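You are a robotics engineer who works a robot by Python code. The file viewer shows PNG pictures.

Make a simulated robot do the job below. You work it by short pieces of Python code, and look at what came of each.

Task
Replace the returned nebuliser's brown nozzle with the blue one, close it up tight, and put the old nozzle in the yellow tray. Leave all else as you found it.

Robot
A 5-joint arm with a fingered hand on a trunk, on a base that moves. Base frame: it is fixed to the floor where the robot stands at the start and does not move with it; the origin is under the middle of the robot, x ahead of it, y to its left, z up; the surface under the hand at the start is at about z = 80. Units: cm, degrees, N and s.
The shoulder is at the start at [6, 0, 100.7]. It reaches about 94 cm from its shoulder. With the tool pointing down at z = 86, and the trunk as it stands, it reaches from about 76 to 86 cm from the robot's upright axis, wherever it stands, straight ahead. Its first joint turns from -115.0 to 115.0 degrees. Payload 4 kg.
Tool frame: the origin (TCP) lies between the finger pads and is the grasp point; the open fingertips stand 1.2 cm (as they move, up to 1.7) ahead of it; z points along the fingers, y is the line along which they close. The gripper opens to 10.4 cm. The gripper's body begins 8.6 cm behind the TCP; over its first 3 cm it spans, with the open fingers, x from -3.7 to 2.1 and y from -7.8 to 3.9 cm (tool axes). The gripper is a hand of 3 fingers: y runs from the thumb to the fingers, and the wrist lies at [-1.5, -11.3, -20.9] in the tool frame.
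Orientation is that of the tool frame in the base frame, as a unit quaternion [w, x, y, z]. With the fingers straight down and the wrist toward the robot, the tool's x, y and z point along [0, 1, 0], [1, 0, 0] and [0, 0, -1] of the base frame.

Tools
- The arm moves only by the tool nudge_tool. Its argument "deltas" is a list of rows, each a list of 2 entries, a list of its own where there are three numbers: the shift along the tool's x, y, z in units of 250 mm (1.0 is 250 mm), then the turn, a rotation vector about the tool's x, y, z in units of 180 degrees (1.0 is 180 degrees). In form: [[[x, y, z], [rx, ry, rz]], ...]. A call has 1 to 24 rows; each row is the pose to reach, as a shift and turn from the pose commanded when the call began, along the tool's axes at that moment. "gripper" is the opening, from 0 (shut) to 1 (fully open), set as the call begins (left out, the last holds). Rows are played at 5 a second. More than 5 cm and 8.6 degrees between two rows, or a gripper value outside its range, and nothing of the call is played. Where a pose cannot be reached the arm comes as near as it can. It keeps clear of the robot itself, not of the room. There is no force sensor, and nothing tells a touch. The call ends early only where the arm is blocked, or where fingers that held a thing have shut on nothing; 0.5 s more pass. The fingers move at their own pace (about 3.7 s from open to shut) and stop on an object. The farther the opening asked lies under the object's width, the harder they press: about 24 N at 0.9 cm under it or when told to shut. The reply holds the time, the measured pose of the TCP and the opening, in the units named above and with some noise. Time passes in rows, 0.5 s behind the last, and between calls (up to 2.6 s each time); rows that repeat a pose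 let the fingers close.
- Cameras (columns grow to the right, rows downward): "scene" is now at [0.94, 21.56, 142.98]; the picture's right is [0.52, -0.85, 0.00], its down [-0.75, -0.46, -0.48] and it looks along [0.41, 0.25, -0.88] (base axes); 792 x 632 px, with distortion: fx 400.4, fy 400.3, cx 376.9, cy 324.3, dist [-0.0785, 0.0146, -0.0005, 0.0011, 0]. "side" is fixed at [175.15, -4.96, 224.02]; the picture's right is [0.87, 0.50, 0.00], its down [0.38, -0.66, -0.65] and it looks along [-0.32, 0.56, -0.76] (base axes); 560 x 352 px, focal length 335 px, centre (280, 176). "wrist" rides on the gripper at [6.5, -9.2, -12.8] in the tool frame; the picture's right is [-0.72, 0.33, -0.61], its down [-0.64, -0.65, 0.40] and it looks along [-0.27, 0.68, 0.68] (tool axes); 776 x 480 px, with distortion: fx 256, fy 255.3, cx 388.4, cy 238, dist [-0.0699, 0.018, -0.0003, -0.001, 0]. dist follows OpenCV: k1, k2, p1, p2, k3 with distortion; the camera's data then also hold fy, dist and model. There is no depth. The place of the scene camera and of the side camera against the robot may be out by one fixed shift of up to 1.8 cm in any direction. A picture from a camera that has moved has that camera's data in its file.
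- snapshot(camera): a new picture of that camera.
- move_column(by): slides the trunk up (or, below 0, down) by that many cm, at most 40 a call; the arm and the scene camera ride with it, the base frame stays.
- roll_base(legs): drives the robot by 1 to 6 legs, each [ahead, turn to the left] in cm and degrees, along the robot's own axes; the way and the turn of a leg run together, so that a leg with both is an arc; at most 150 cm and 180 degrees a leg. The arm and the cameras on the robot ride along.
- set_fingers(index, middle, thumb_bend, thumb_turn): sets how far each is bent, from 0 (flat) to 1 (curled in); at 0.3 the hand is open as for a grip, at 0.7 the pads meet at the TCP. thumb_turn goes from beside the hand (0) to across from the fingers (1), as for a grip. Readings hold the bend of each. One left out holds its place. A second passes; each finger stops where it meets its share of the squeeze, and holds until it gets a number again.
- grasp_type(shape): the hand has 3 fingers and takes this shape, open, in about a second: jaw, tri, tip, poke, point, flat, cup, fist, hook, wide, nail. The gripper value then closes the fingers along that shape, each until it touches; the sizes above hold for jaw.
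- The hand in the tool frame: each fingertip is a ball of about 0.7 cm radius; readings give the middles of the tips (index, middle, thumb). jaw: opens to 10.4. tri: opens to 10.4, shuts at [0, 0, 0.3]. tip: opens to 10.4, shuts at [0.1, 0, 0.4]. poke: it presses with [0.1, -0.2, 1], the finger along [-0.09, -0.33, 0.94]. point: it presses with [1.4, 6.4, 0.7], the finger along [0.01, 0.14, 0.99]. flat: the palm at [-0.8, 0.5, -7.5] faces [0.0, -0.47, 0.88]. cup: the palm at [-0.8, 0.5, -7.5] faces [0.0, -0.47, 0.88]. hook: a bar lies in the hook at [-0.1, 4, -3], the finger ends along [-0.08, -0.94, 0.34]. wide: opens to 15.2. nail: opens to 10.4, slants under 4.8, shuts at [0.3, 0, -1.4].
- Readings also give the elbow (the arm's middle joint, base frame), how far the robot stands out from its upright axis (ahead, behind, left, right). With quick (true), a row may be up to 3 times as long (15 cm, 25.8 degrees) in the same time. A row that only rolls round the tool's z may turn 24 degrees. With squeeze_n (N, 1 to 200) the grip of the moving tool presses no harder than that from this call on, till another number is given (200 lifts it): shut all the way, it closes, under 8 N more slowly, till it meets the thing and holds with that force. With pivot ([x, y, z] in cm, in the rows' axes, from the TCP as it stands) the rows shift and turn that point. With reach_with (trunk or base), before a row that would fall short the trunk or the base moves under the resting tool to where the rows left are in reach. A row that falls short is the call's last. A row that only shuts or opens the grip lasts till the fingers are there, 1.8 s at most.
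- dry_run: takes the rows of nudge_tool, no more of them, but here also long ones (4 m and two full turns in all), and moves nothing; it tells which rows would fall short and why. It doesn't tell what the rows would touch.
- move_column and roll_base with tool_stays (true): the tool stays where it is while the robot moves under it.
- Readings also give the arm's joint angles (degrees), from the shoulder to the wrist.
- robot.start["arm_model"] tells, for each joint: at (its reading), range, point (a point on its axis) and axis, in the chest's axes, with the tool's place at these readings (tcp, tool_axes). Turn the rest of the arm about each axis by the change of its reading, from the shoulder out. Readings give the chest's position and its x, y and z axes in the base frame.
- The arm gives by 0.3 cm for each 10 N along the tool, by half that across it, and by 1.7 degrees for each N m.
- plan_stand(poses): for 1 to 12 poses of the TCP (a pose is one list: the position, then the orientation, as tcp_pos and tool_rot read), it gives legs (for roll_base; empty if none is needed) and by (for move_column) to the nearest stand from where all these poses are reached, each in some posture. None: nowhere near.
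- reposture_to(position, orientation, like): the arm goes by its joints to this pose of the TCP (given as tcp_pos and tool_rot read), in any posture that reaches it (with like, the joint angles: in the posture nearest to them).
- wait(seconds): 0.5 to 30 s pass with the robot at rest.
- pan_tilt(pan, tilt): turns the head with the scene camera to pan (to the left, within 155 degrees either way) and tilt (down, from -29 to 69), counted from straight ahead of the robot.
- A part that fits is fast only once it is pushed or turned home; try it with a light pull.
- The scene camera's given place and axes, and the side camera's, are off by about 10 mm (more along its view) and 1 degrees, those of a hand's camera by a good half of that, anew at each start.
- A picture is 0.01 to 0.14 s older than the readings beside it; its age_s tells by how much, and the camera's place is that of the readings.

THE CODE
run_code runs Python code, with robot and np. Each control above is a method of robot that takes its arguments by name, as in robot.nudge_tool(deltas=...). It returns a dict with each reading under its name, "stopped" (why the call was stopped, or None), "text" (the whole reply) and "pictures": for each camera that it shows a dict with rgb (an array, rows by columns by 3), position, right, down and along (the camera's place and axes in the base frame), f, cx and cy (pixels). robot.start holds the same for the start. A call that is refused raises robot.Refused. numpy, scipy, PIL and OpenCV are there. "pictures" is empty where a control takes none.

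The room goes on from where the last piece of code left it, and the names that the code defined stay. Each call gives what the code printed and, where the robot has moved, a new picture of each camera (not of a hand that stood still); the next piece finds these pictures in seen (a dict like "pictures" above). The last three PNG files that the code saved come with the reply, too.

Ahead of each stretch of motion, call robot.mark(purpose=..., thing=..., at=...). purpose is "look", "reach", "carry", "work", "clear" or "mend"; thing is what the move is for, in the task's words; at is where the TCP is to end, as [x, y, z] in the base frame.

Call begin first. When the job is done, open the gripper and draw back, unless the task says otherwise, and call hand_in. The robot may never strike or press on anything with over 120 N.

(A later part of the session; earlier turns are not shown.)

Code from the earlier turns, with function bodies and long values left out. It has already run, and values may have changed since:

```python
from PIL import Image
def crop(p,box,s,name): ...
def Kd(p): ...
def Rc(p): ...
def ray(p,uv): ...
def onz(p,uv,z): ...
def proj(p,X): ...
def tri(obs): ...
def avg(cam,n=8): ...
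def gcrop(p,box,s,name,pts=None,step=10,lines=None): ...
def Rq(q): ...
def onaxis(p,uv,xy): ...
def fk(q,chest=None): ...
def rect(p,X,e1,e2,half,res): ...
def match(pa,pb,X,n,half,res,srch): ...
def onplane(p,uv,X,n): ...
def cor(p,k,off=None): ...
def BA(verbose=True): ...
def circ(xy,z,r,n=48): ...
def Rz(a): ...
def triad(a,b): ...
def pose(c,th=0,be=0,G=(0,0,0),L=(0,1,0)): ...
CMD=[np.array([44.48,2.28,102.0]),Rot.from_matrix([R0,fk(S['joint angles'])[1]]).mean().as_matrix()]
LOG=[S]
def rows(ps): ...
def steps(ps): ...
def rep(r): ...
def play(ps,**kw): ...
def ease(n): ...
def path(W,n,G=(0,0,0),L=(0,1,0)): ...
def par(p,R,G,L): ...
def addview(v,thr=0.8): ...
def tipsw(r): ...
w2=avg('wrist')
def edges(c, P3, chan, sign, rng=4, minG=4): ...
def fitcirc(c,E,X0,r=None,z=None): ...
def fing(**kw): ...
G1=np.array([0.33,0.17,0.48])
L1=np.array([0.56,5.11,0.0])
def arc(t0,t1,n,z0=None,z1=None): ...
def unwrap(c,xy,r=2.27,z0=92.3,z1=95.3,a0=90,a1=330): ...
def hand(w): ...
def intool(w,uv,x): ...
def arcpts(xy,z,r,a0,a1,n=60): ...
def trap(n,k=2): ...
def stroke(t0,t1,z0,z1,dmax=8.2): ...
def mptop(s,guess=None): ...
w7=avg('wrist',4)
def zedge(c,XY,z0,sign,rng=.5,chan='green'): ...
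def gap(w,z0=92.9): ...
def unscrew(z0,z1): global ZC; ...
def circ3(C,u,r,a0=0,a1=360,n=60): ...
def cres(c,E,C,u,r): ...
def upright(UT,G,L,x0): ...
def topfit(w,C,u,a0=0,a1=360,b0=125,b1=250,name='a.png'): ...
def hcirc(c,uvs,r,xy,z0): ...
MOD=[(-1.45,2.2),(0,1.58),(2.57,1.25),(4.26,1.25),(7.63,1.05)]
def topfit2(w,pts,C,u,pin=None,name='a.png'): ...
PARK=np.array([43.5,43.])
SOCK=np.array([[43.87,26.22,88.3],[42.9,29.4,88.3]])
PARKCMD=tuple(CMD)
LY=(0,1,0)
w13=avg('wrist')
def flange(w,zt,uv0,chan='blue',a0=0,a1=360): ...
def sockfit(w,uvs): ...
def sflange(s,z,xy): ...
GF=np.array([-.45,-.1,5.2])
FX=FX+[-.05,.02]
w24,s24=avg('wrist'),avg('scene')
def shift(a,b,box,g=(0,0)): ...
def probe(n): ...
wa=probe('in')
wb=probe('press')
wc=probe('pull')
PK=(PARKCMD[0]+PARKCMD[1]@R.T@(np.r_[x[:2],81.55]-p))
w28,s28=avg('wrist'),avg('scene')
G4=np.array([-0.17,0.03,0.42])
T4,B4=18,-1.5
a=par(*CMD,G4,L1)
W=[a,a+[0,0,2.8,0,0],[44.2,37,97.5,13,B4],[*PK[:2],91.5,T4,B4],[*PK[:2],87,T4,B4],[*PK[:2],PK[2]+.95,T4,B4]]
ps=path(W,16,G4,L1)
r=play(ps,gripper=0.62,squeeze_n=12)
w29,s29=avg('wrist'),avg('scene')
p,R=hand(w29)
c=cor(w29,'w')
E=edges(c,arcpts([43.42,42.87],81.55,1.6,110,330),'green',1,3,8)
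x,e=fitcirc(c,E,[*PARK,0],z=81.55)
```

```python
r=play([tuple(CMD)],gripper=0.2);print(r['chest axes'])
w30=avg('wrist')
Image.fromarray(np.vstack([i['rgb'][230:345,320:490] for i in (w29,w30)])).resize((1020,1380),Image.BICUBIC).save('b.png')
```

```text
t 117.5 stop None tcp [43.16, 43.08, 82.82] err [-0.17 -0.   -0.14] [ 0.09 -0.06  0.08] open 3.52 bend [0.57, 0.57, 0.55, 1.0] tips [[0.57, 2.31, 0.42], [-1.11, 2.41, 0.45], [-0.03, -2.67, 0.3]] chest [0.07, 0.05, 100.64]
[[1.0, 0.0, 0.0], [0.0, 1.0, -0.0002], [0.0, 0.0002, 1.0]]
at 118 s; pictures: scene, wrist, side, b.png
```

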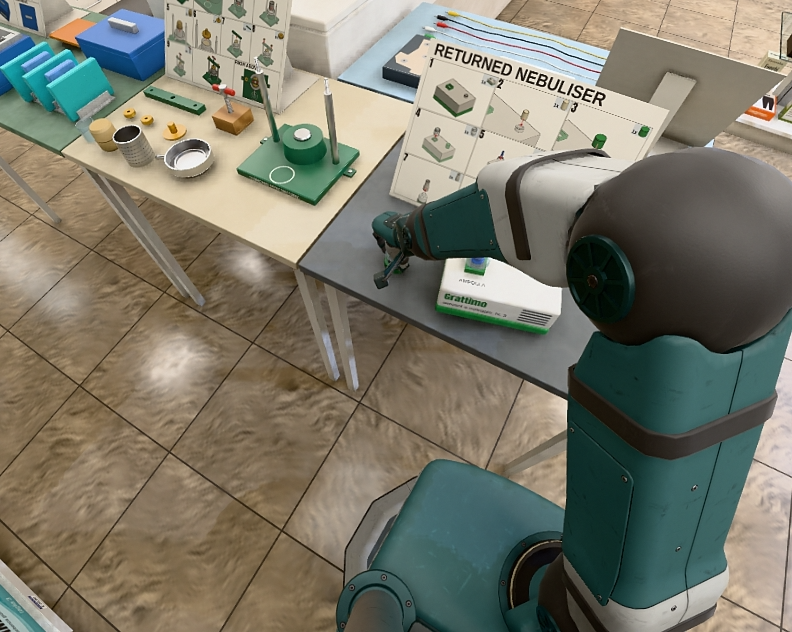

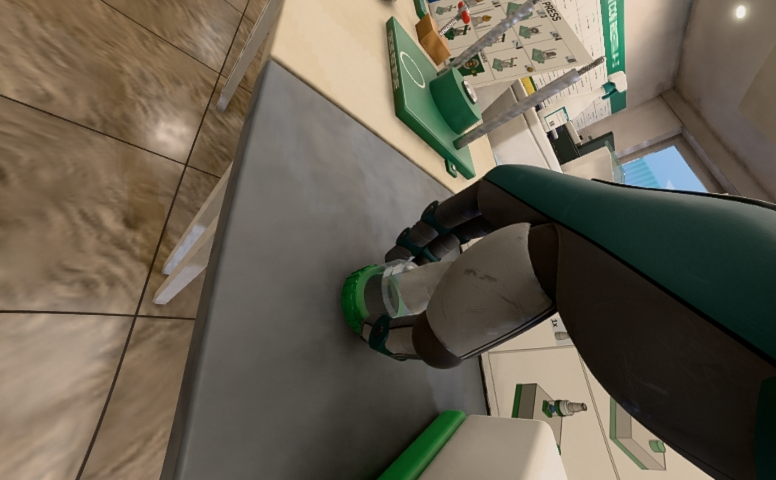

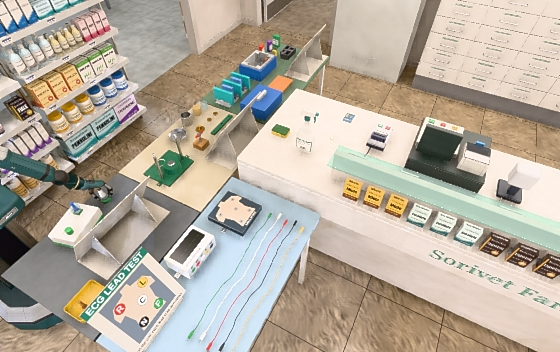

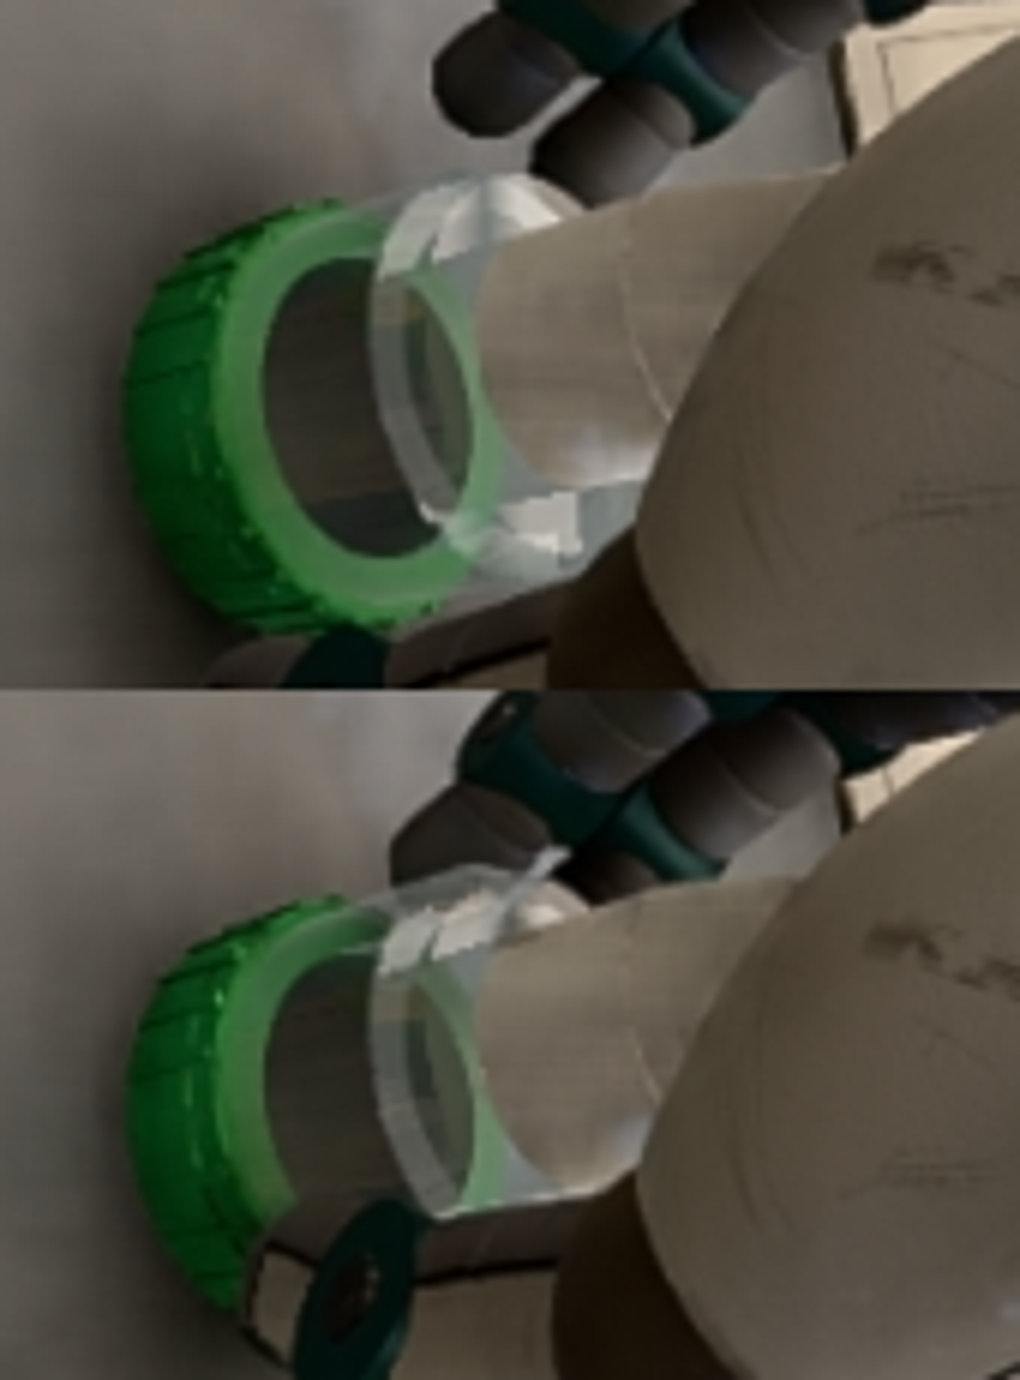

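```python
UT=CMD[1][2].copy();GB=np.array([-0.33,-0.03,0.48])-2.4*UT;print(UT,GB)
a=par(*CMD,GB,L1);print(a)
NT=np.array([45.07,28.35])
W=[a,[43.6,42.9,86,T4,B4],[44,39.5,95,T4,B4],[44.8,32,97.9,T4,B4],[*NT,97.2,T4,B4],[*NT,94.3,T4,B4]]
ps=path(W,18,GB,L1);print(steps(ps));print(np.array([p+R@GB for p,R in ps])[8:])
robot.mark(purpose='carry',thing="nebuliser's top",at=[float(v) for v in pose([*NT,93.2],T4,B4,GB,L1)[0]])
r=play(ps);print(r['chest axes'])
w31,s31=avg('wrist'),avg('scene');c=cor(w31,'w')
Image.fromarray(np.vstack([i['rgb'][230:345,320:490] for i in (w30,w31)])).resize((1020,1380),Image.BICUBIC).save('b.png')
gcrop(w31,(275,235,465,350),7,'a.png',lines=[proj(c,circ([45.02,28.3],95.75+h,r_)) for h,r_ in MOD[:4]],pts=proj(c,SOCK))
gcrop(s31,(455,205,515,285),12,'c.png',lines=[proj(cor(s31,'s'),circ([45,28.28],94.3,2.25))])
```

```text
[-0.17  0.04 -0.98] [ 0.07 -0.14  2.84]
[43.67 42.87 80.14 18.   -1.5 ]
(np.float64(2.7526363363657094), np.float64(2.287244536483257))
[[43.98 39.7  94.79]
 [44.18 37.92 96.14]
 [44.46 35.43 97.25]
 [44.72 32.91 97.84]
 [44.91 30.54 97.81]
 [45.06 28.54 97.4 ]
 [45.07 28.35 96.68]
 [45.07 28.35 95.49]
 [45.07 28.35 94.61]
 [45.07 28.35 94.3 ]]
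t 121.5 stop None tcp [44.75, 28.54, 97.07] err [-0.03 -0.09 -0.05] [-0.06  0.04  0.23] open 3.39 bend [0.58, 0.57, 0.55, 1.0] tips [[0.57, 2.31, 0.42], [-1.11, 2.41, 0.45], [-0.03, -2.67, 0.3]] chest [0.07, 0.05, 100.64]
[[1.0, 0.0, 0.0], [0.0, 1.0, -0.0002], [0.0, 0.0002, 1.0]]
at 122 s; pictures: scene, wrist, side, b.png, a.png, c.png
```

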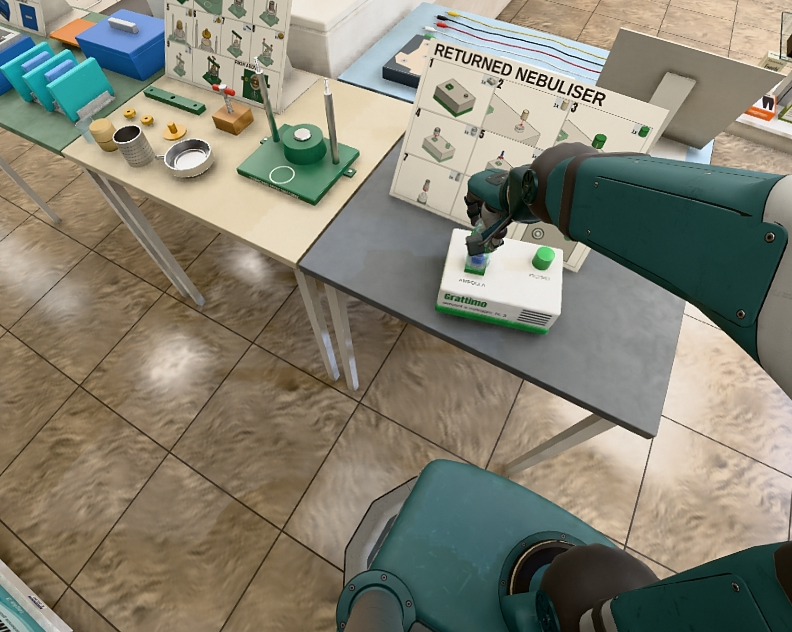

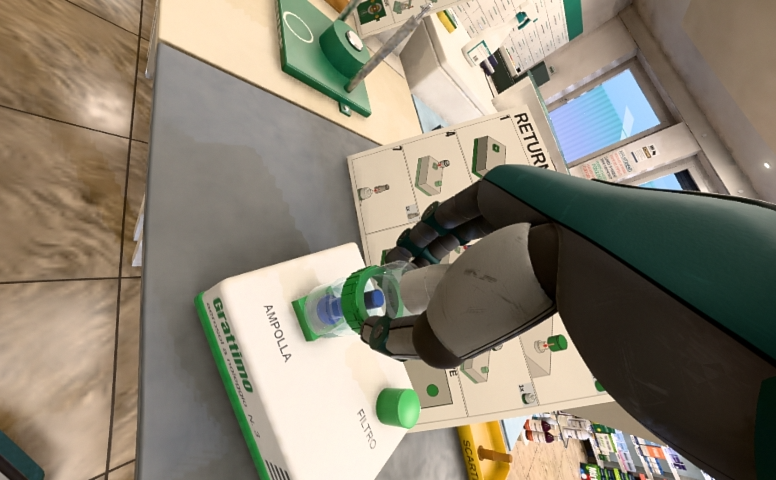

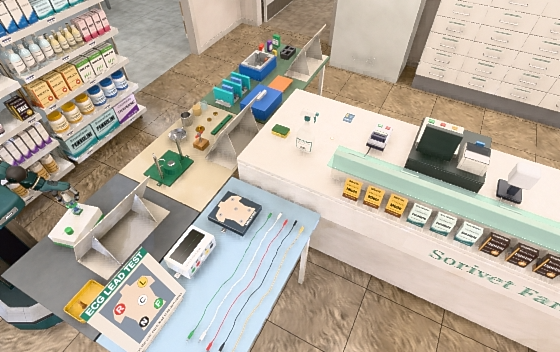

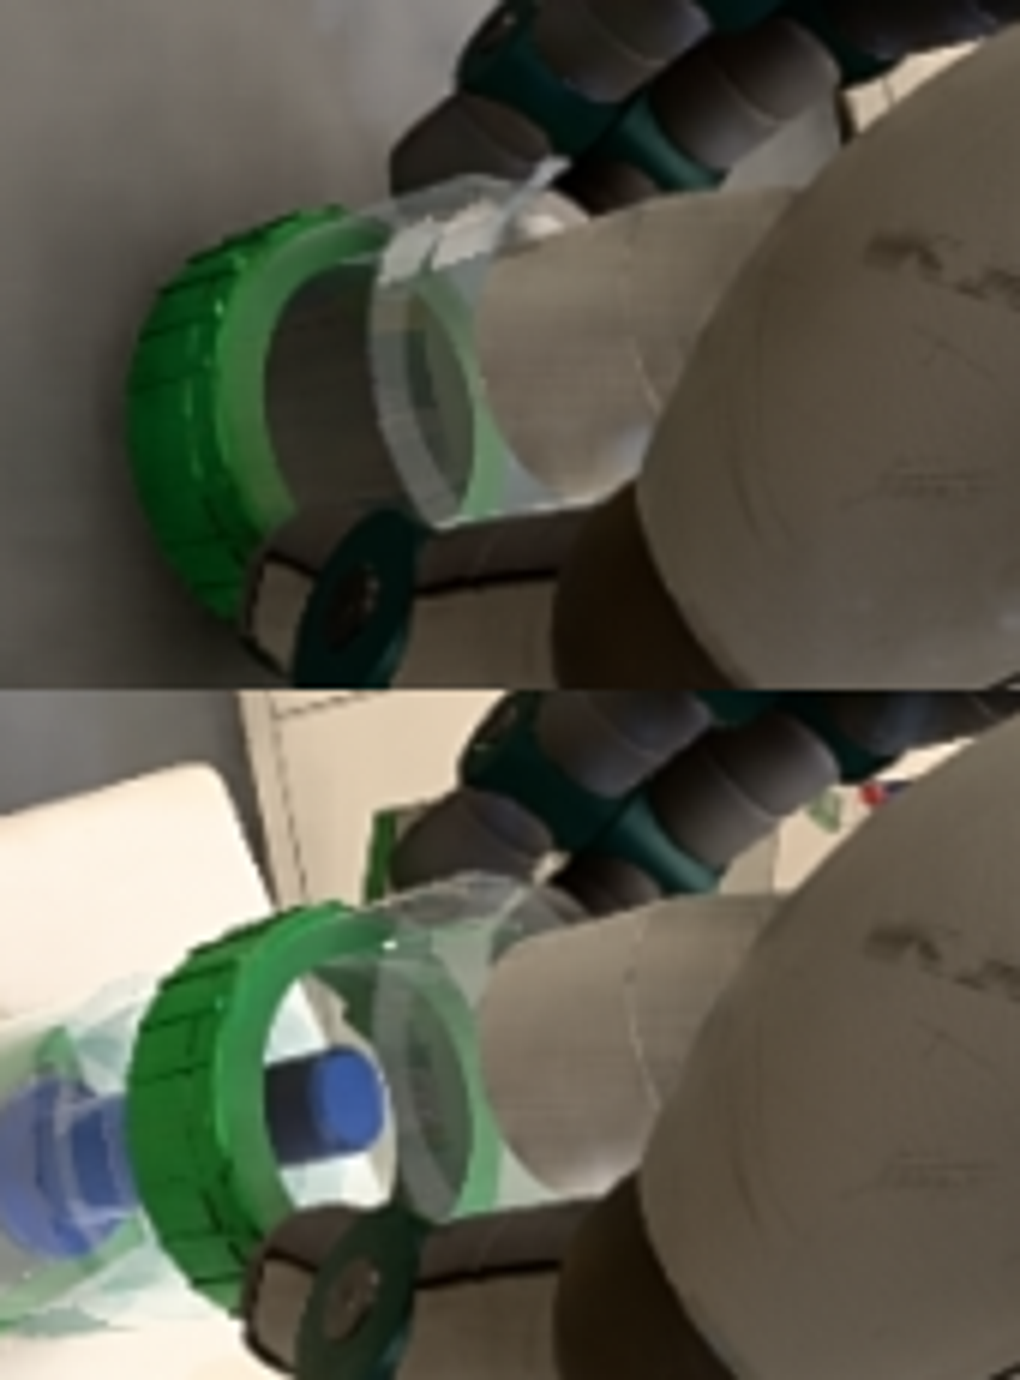

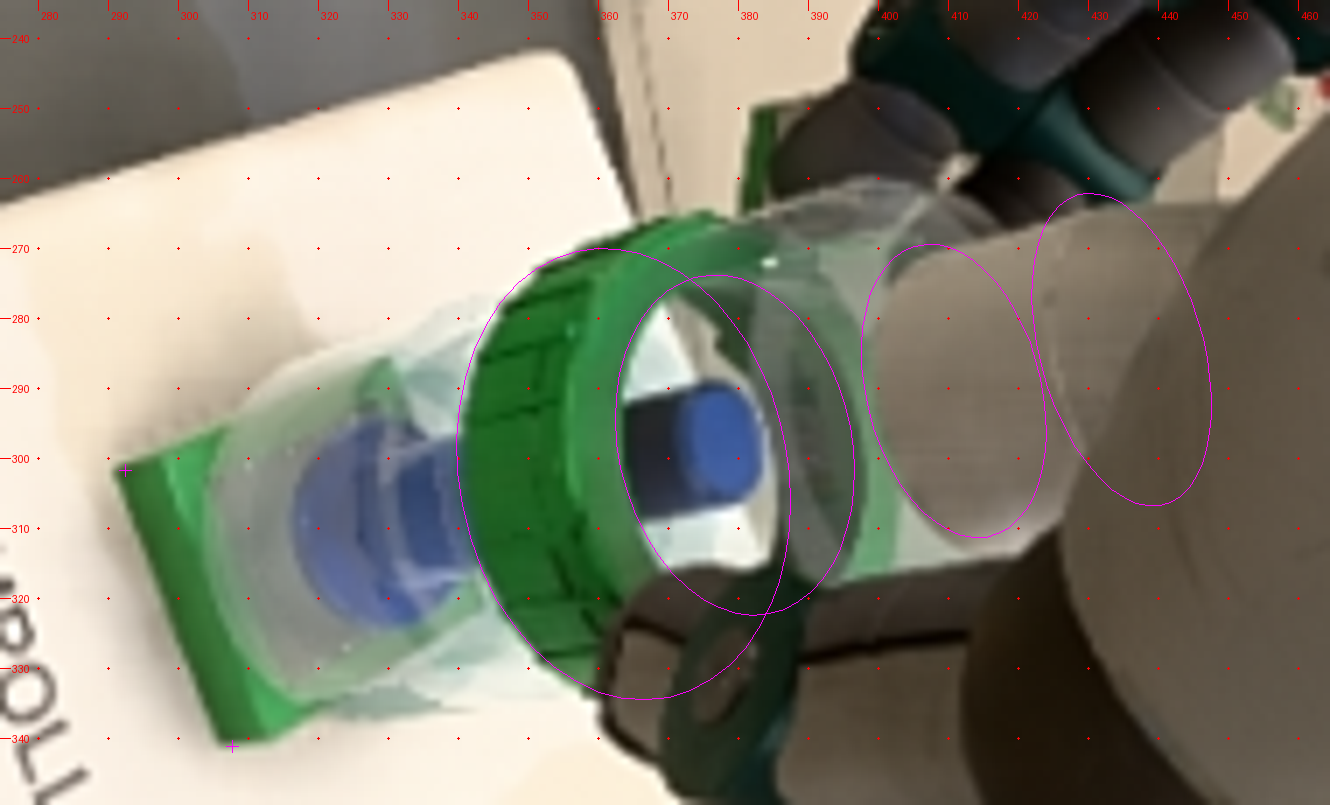

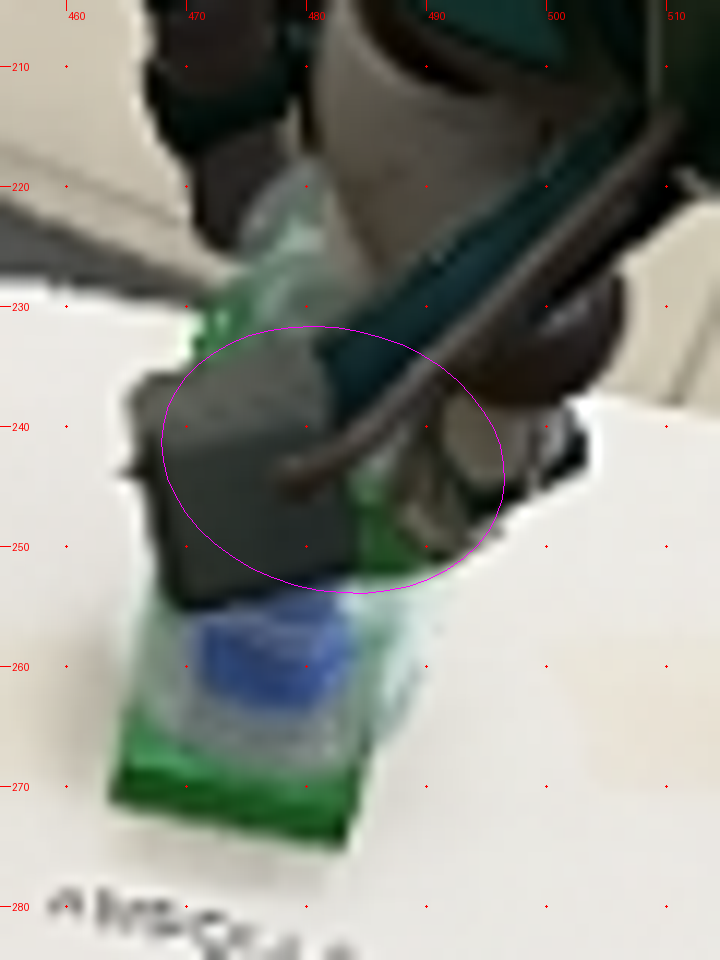

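```python
NT=np.array([44.94,28.41]);B4=-2.3
r=play([pose([*NT,z],T4,B4,GB,L1) for z in(94.1,93.8,93.5,93.25,93.05)]);print(r['chest axes'])
w32,s32=avg('wrist'),avg('scene');c=cor(w32,'w');print(gap(w31,94.3),gap(w32,93.3))
Image.fromarray(np.vstack([i['rgb'][230:345,290:460] for i in (w31,w32)])).resize((1020,1380),Image.BICUBIC).save('b.png')
gcrop(w32,(275,235,465,350),7,'a.png',lines=[proj(c,circ([45.02,28.3],94.7+h,r_)) for h,r_ in MOD[:4]],pts=proj(c,SOCK))
```

```text
t 123.0 stop None tcp [44.51, 28.62, 95.97] err [-0.1  -0.05  0.1 ] [-0.13 -0.07  0.11] open 3.29 bend [0.57, 0.56, 0.57, 1.0] tips [[0.56, 2.37, 0.51], [-1.11, 2.41, 0.45], [-0.18, -2.64, 0.32]] chest [0.07, 0.05, 100.65]
[[1.0, 0.0, 0.0], [0.0, 1.0, -0.0002], [0.0, 0.0002, 1.0]]
(np.float64(88.035), np.float64(94.295), np.float64(6.26)) (np.float64(88.375), np.float64(93.365), np.float64(4.99))
at 123 s; pictures: scene, wrist, side, b.png, a.png
```

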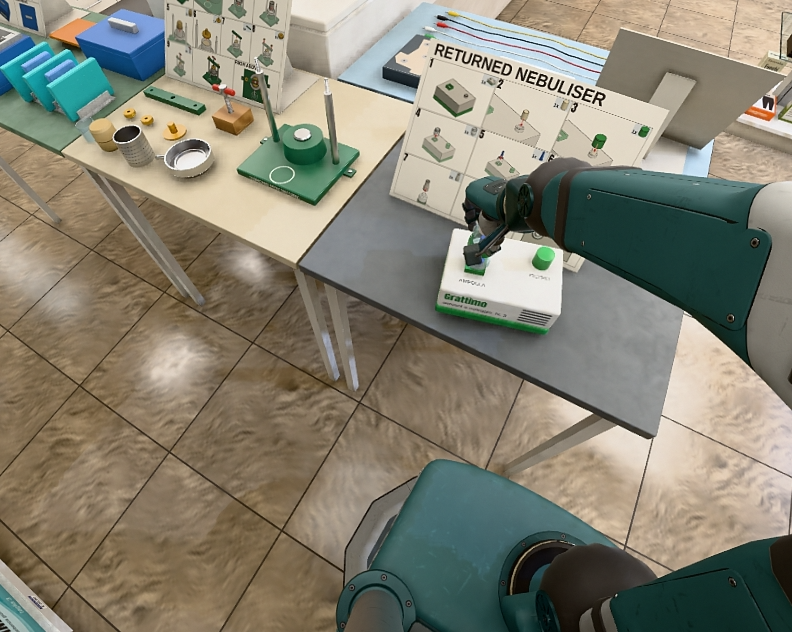

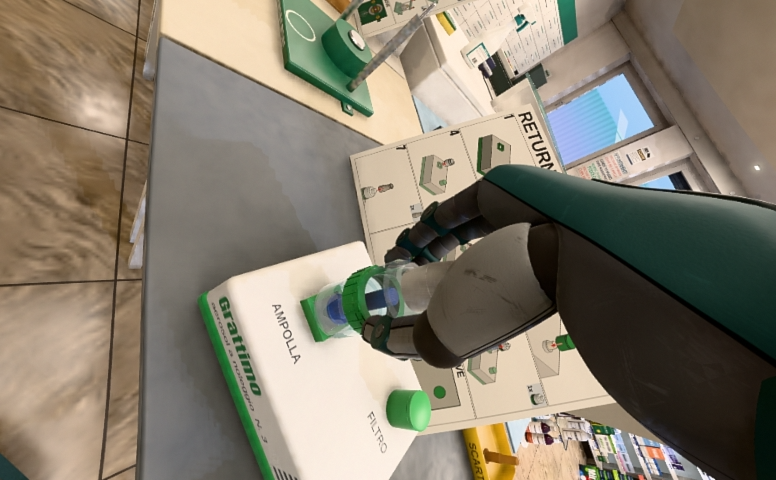

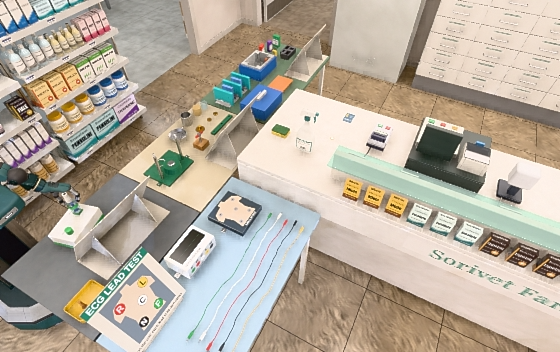

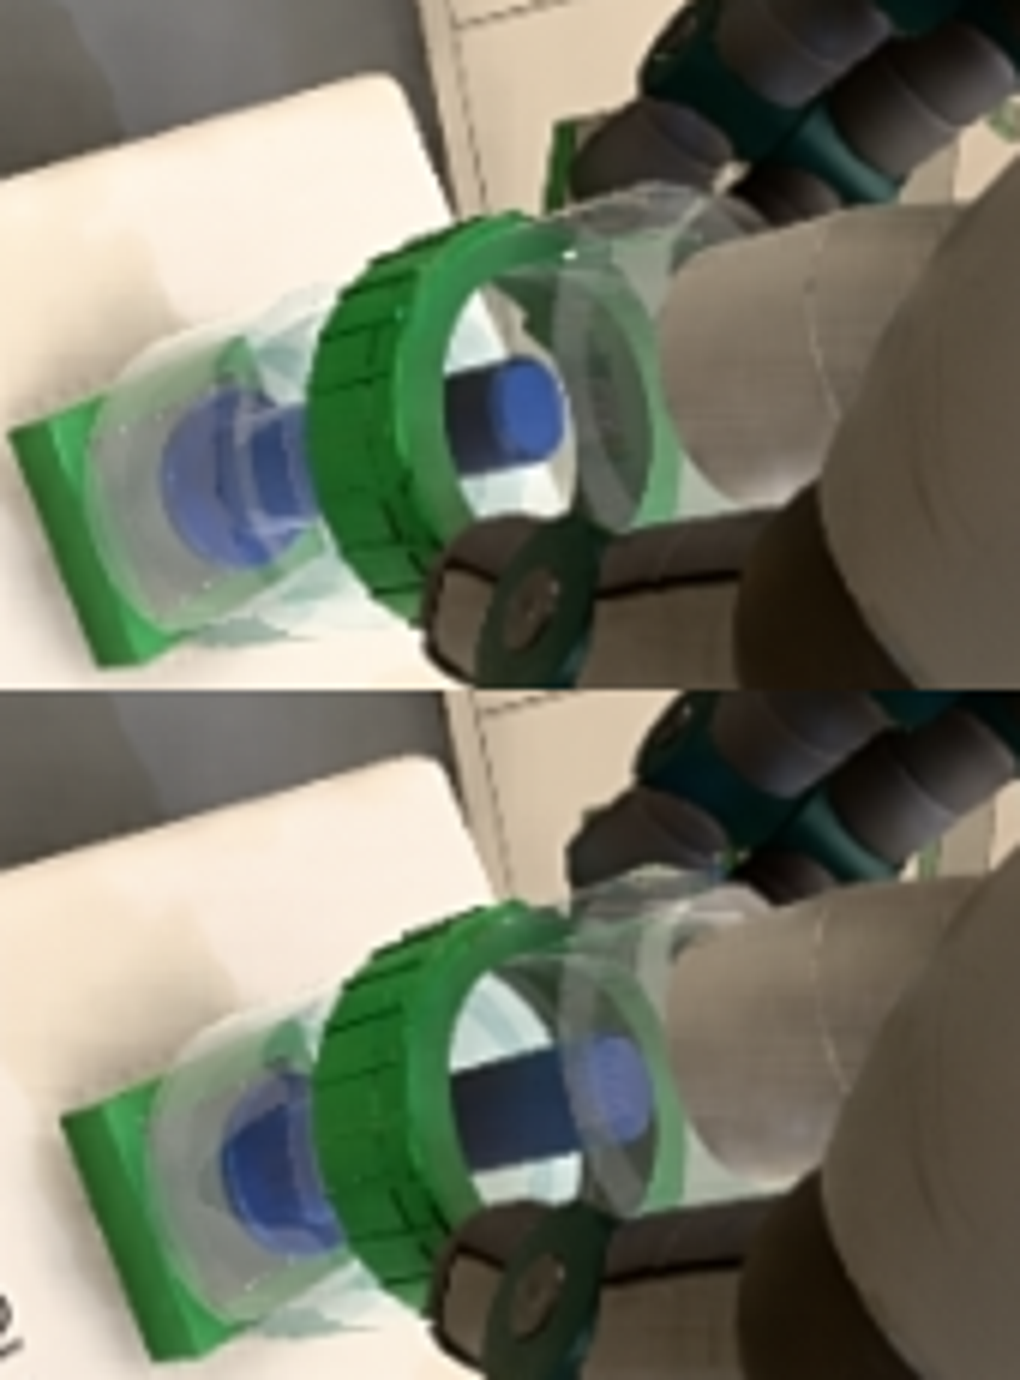

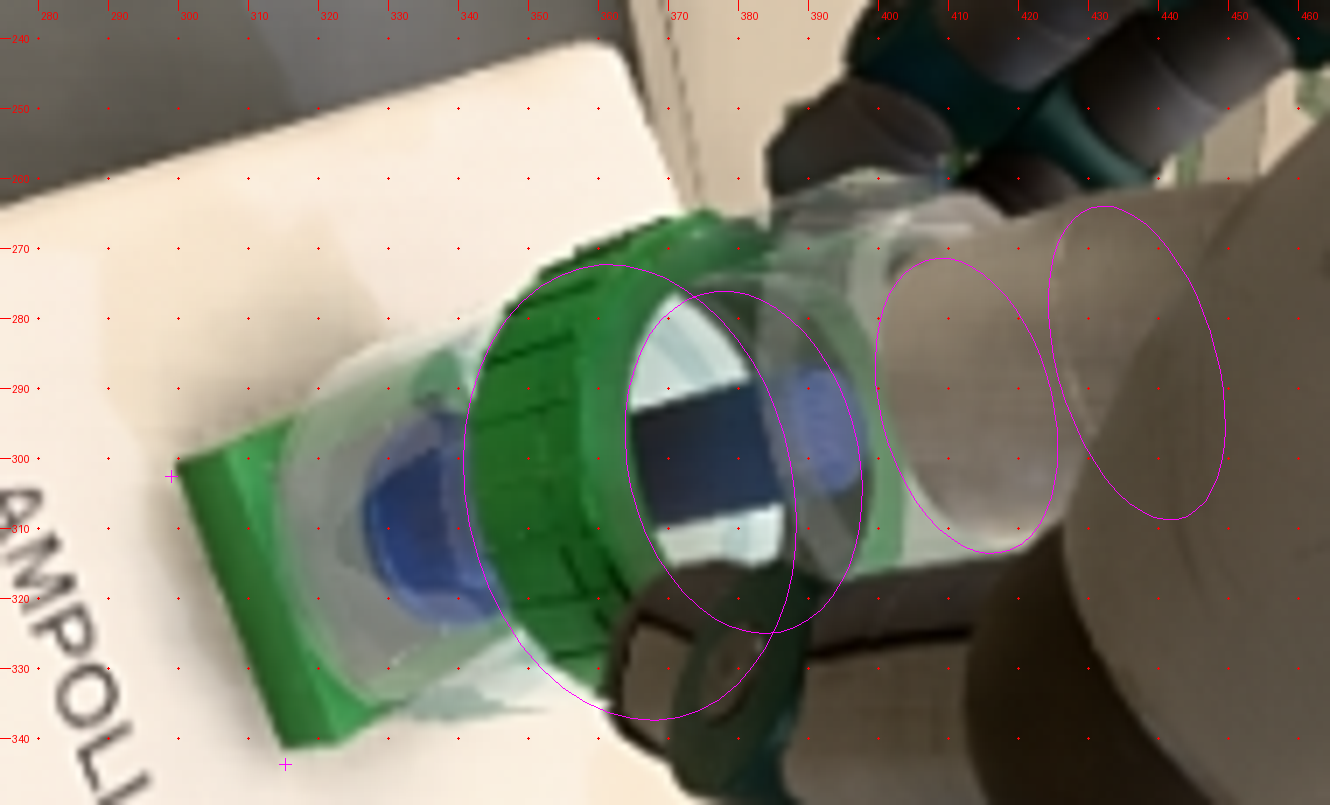

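```python
N=np.array([44.96,28.36])
robot.mark(purpose='work',thing="nebuliser's top",at=[44.8,28.0,95.5])
r=fing(index=0.62,middle=0.46,thumb_bend=0.578);print(r['chest axes'])
Gx=np.array([0.22,-0.12,0.43]);a=par(*CMD,Gx,L1);print(a)
def yaw(R): y=R@L1;return np.degrees(np.arctan2(y[1],y[0]))
y0=yaw(CMD[1]);ps=[]
base=stroke(18,-42,0,1)
for k,(p_,R_) in enumerate(base):
    q=par(p_,R_,G1,L1);R=R_
    for it in range(3):
        c_=np.r_[N,0]+Rz(yaw(R)-y0)@(a[:3]-np.r_[N,0])-[0,0,0.12*min(1,k+1)+0.12*q[2]]
        p,R=pose(c_,q[3],a[4],Gx,L1)
    ps.append((p,R))
print(steps(ps),yaw(ps[-1][1])-y0)
r=play(ps,squeeze_n=14);print(r['chest axes'])
w33,s33=avg('wrist'),avg('scene');c=cor(w33,'w')
def mpw(w,z=102.2):
    c=cor(w,'w');X=np.r_[45.02,28.3,z]
    for it in range(2):
        E=edges(c,circ(X,X[2],.7),'lum',1,4);x,e=fitcirc(c,E,X,r=.703);X=x
    return X,onaxis(c,proj(c,X)[0],[45.01,28.32])
print(mpw(w33),mpw(w7,101.9),mpw(w2,101.8))
gcrop(w33,(290,170,450,370),6,'a.png',lines=[proj(c,circ([45.02,28.3],94.62+h,r_)) for h,r_ in MOD[::4]],pts=proj(c,SOCK))
gcrop(s33,(440,185,540,290),8,'c.png')
```

```text
t 124.0 stop None tcp [44.52, 28.56, 95.94] err [-0.09 -0.11  0.07] [-0.08  0.03  0.  ] open 3.47 bend [0.56, 0.46, 0.56, 1.0] tips [[0.69, 2.38, 0.52], [-1.1, 3.72, 0.49], [-0.06, -2.51, 0.28]] chest [0.04, 0.02, 100.64]
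[[1.0, 0.0, 0.0002], [0.0, 1.0, 0.0001], [-0.0002, -0.0001, 1.0]]
[44.45 28.69 95.4  18.   -2.3 ]
(np.float64(0.13031367348467088), np.float64(7.865448384894103)) -64.3759546033119
t 127.1 stop None tcp [45.02, 28.51, 95.38] err [-0.02  0.03  0.11] [ 0.04 -0.15 -0.04] open 3.44 bend [0.57, 0.46, 0.55, 1.0] tips [[0.71, 2.3, 0.47], [-1.12, 3.77, 0.53], [0.2, -2.49, 0.32]] chest [0.07, 0.08, 100.64]
[[1.0, 0.0001, 0.0], [-0.0001, 1.0, -0.0005], [0.0, 0.0005, 1.0]]
(array([ 44.59,  28.32, 102.44]), array([ 44.98,  28.43, 102.18])) (array([ 44.77,  28.34, 102.09]), array([ 45.  ,  28.38, 101.9 ])) (array([ 44.74,  28.32, 102.  ]), array([ 45.01,  28.35, 101.78]))
at 127 s; pictures: scene, wrist, side, a.png, c.png
```

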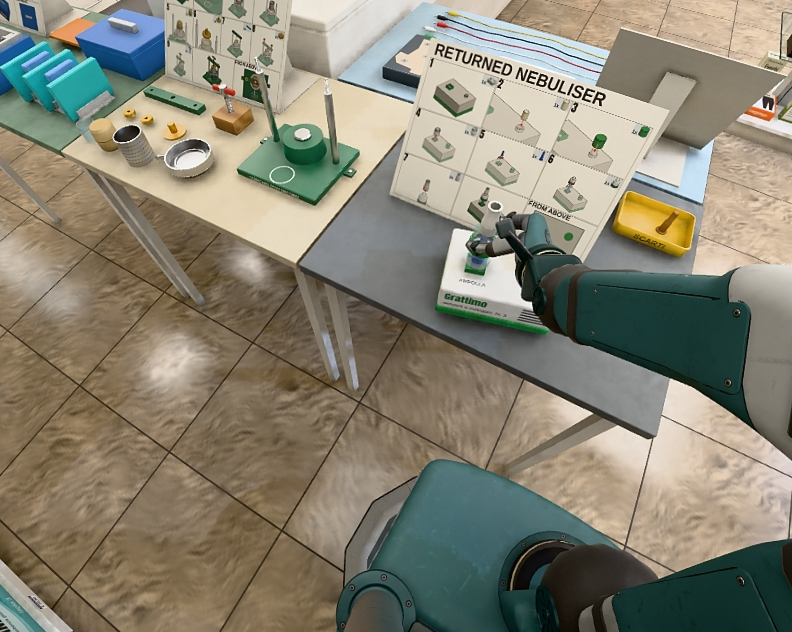

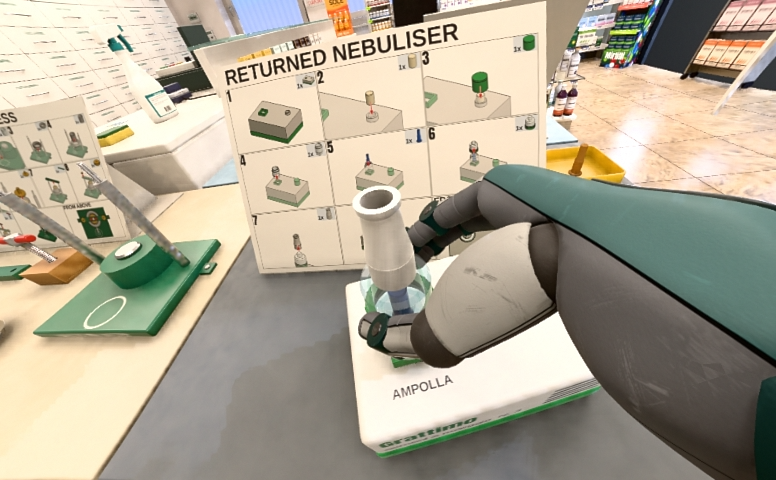

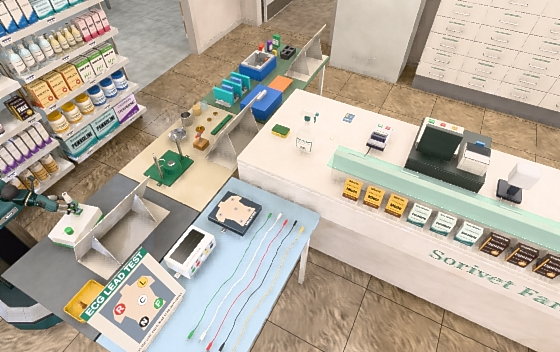

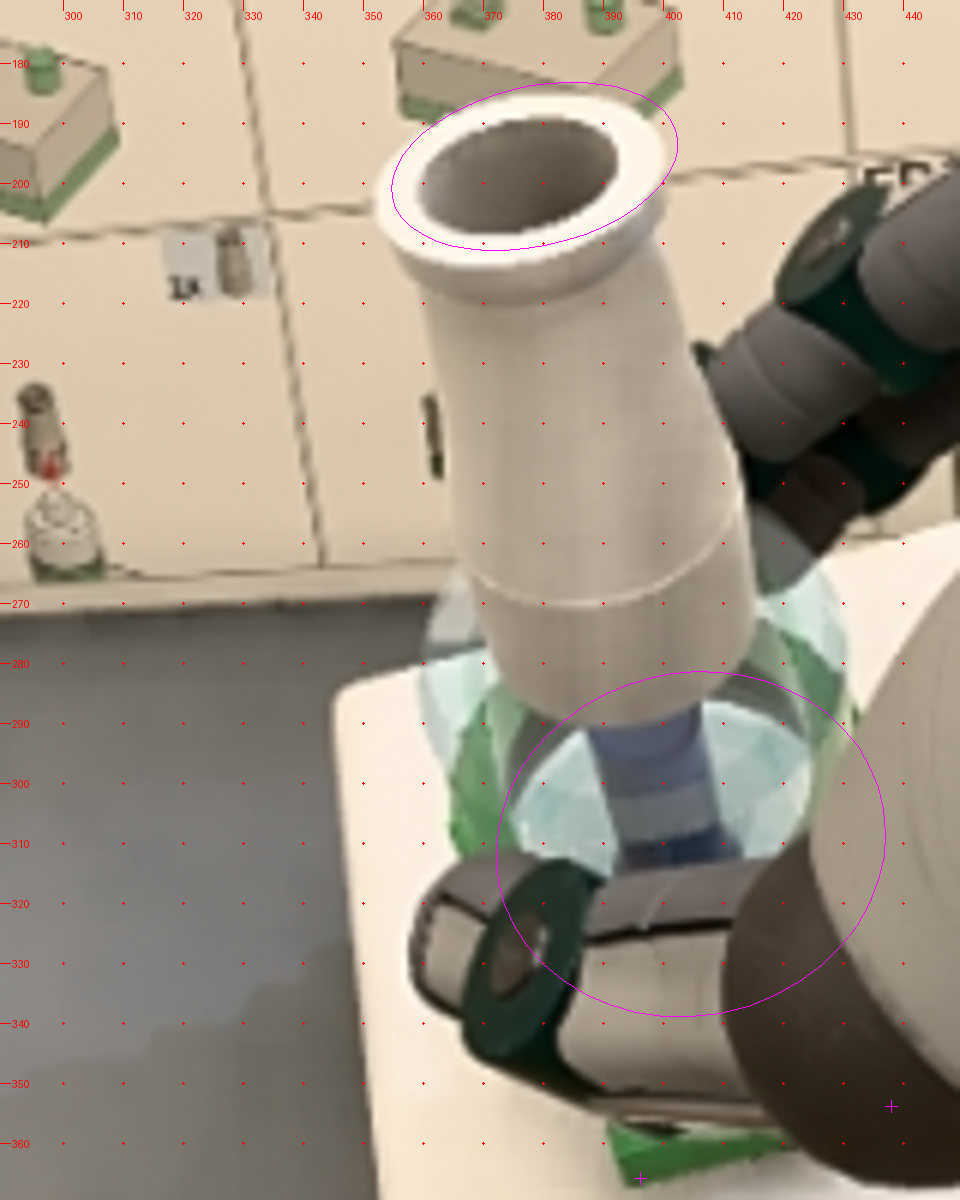

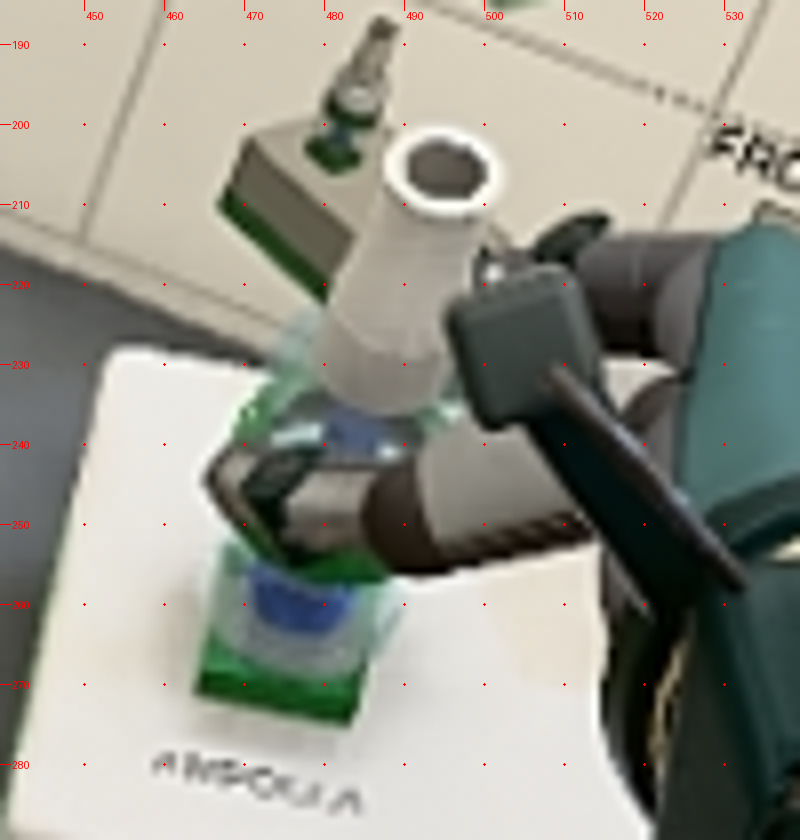

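```python
print(mptop(s33))
def back(t1,z):
    a=par(*CMD,G1,L1);ps=stroke(a[3],t1,a[2],z);n=len(ps);d=np.r_[a[:2]-N,0]
    return [(p+d*max(0,1-(k+1)/6),R) for k,(p,R) in enumerate(ps)]
H2=[]
def screw(z,t0=44,t1=-42):
    fing(index=0.46,middle=0.46,thumb_bend=0.46)
    play(back(t0,z))
    w,s=avg('wrist'),avg('scene');print('BEFORE',gap(w,93.0),mptop(s))
    fing(index=0.6,thumb_bend=0.595)
    ps=stroke(t0,t1,z,z-.13);dy=yaw(ps[-1][1])-yaw(CMD[1])
    r=play(ps);w2_,s2_=avg('wrist'),avg('scene');print('AFTER',round(dy,1),r['chest axes'][2],mptop(s2_));H2.append((w,s,w2_,s2_))
    gcrop(w,(260,220,440,350),6,'b.png')
screw(95.5)
screw(95.4)
```

```text
(0.89, array([495.17, 205.77]), [44.984, 28.18, 102.391])
t 128.0 stop None tcp [44.93, 28.36, 95.33] err [-0.11 -0.12  0.06] [-0.03  0.05  0.14] open 6.26 bend [0.46, 0.46, 0.47, 1.0] tips [[0.57, 3.74, 0.35], [-1.08, 3.79, 0.38], [-0.14, -3.9, 0.25]] chest [0.07, 0.04, 100.64]
t 132.0 stop None tcp [44.87, 28.2, 96.03] err [ 0.04  0.05 -0.02] [-0.07  0.03  0.13] open 6.26 bend [0.46, 0.46, 0.47, 1.0] tips [[0.57, 3.74, 0.35], [-1.08, 3.79, 0.38], [-0.14, -3.9, 0.25]] chest [0.07, 0.04, 100.64]
BEFORE (np.float64(88.235), np.float64(93.23), np.float64(4.995)) (0.91, array([494.59, 205.66]), [44.977, 28.22, 102.396])
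t 133.1 stop None tcp [44.67, 28.1, 96.04] err [-0.16 -0.05 -0.01] [0.09 0.13 0.07] open 3.65 bend [0.53, 0.46, 0.59, 1.0] tips [[0.72, 2.9, 0.52], [-1.08, 3.79, 0.38], [0.09, -2.39, 0.38]] chest [0.05, 0.01, 100.64]
t 137.0 stop None tcp [44.51, 27.87, 95.53] err [-0.14  0.03  0.08] [-0.22  0.    0.22] open 3.68 bend [0.53, 0.46, 0.6, 1.0] tips [[0.72, 2.79, 0.59], [-1.08, 3.79, 0.38], [0.1, -2.27, 0.41]] chest [0.07, 0.06, 100.64]
AFTER -93.0 [0.0, 0.0003, 1.0] (0.98, array([494.77, 206.16]), [44.98, 28.204, 102.304])
t 138.1 stop None tcp [44.54, 27.86, 95.52] err [-0.11  0.02  0.07] [-0.22  0.    0.22] open 6.35 bend [0.46, 0.46, 0.45, 1.0] tips [[0.59, 3.8, 0.4], [-1.08, 3.79, 0.38], [-0.17, -4.06, 0.31]] chest [0.07, 0.04, 100.64]
t 142.1 stop None tcp [44.67, 28.11, 95.87] err [-0.16 -0.04 -0.08] [ 0.16 -0.02 -0.16] open 6.3 bend [0.46, 0.46, 0.46, 1.0] tips [[0.59, 3.8, 0.4], [-1.08, 3.79, 0.38], [-0.21, -3.87, 0.27]] chest [0.06, 0.04, 100.64]
BEFORE (np.float64(88.235), np.float64(93.155), np.float64(4.92)) (0.96, array([494.51, 206.12]), [44.98, 28.205, 102.297])
t 143.3 stop None tcp [44.62, 28.01, 96.01] err [-0.21 -0.14  0.06] [ 0.3   0.22 -0.1 ] open 3.68 bend [0.52, 0.46, 0.59, 1.0] tips [[0.59, 2.88, 0.43], [-1.08, 3.79, 0.38], [0.02, -2.26, 0.23]] chest [0.05, 0.01, 100.64]
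t 147.4 stop None tcp [44.54, 27.84, 95.4] err [-0.11 -0.    0.05] [-0.06 -0.13  0.08] open 3.68 bend [0.53, 0.46, 0.6, 1.0] tips [[0.61, 2.79, 0.43], [-1.08, 3.79, 0.38], [0.13, -2.39, 0.33]] chest [0.05, 0.06, 100.64]
AFTER -93.0 [-0.0002, 0.0003, 1.0] (0.9, array([494.64, 206.53]), [44.981, 28.198, 102.227])
at 147 s; pictures: scene, wrist, side, b.png
```

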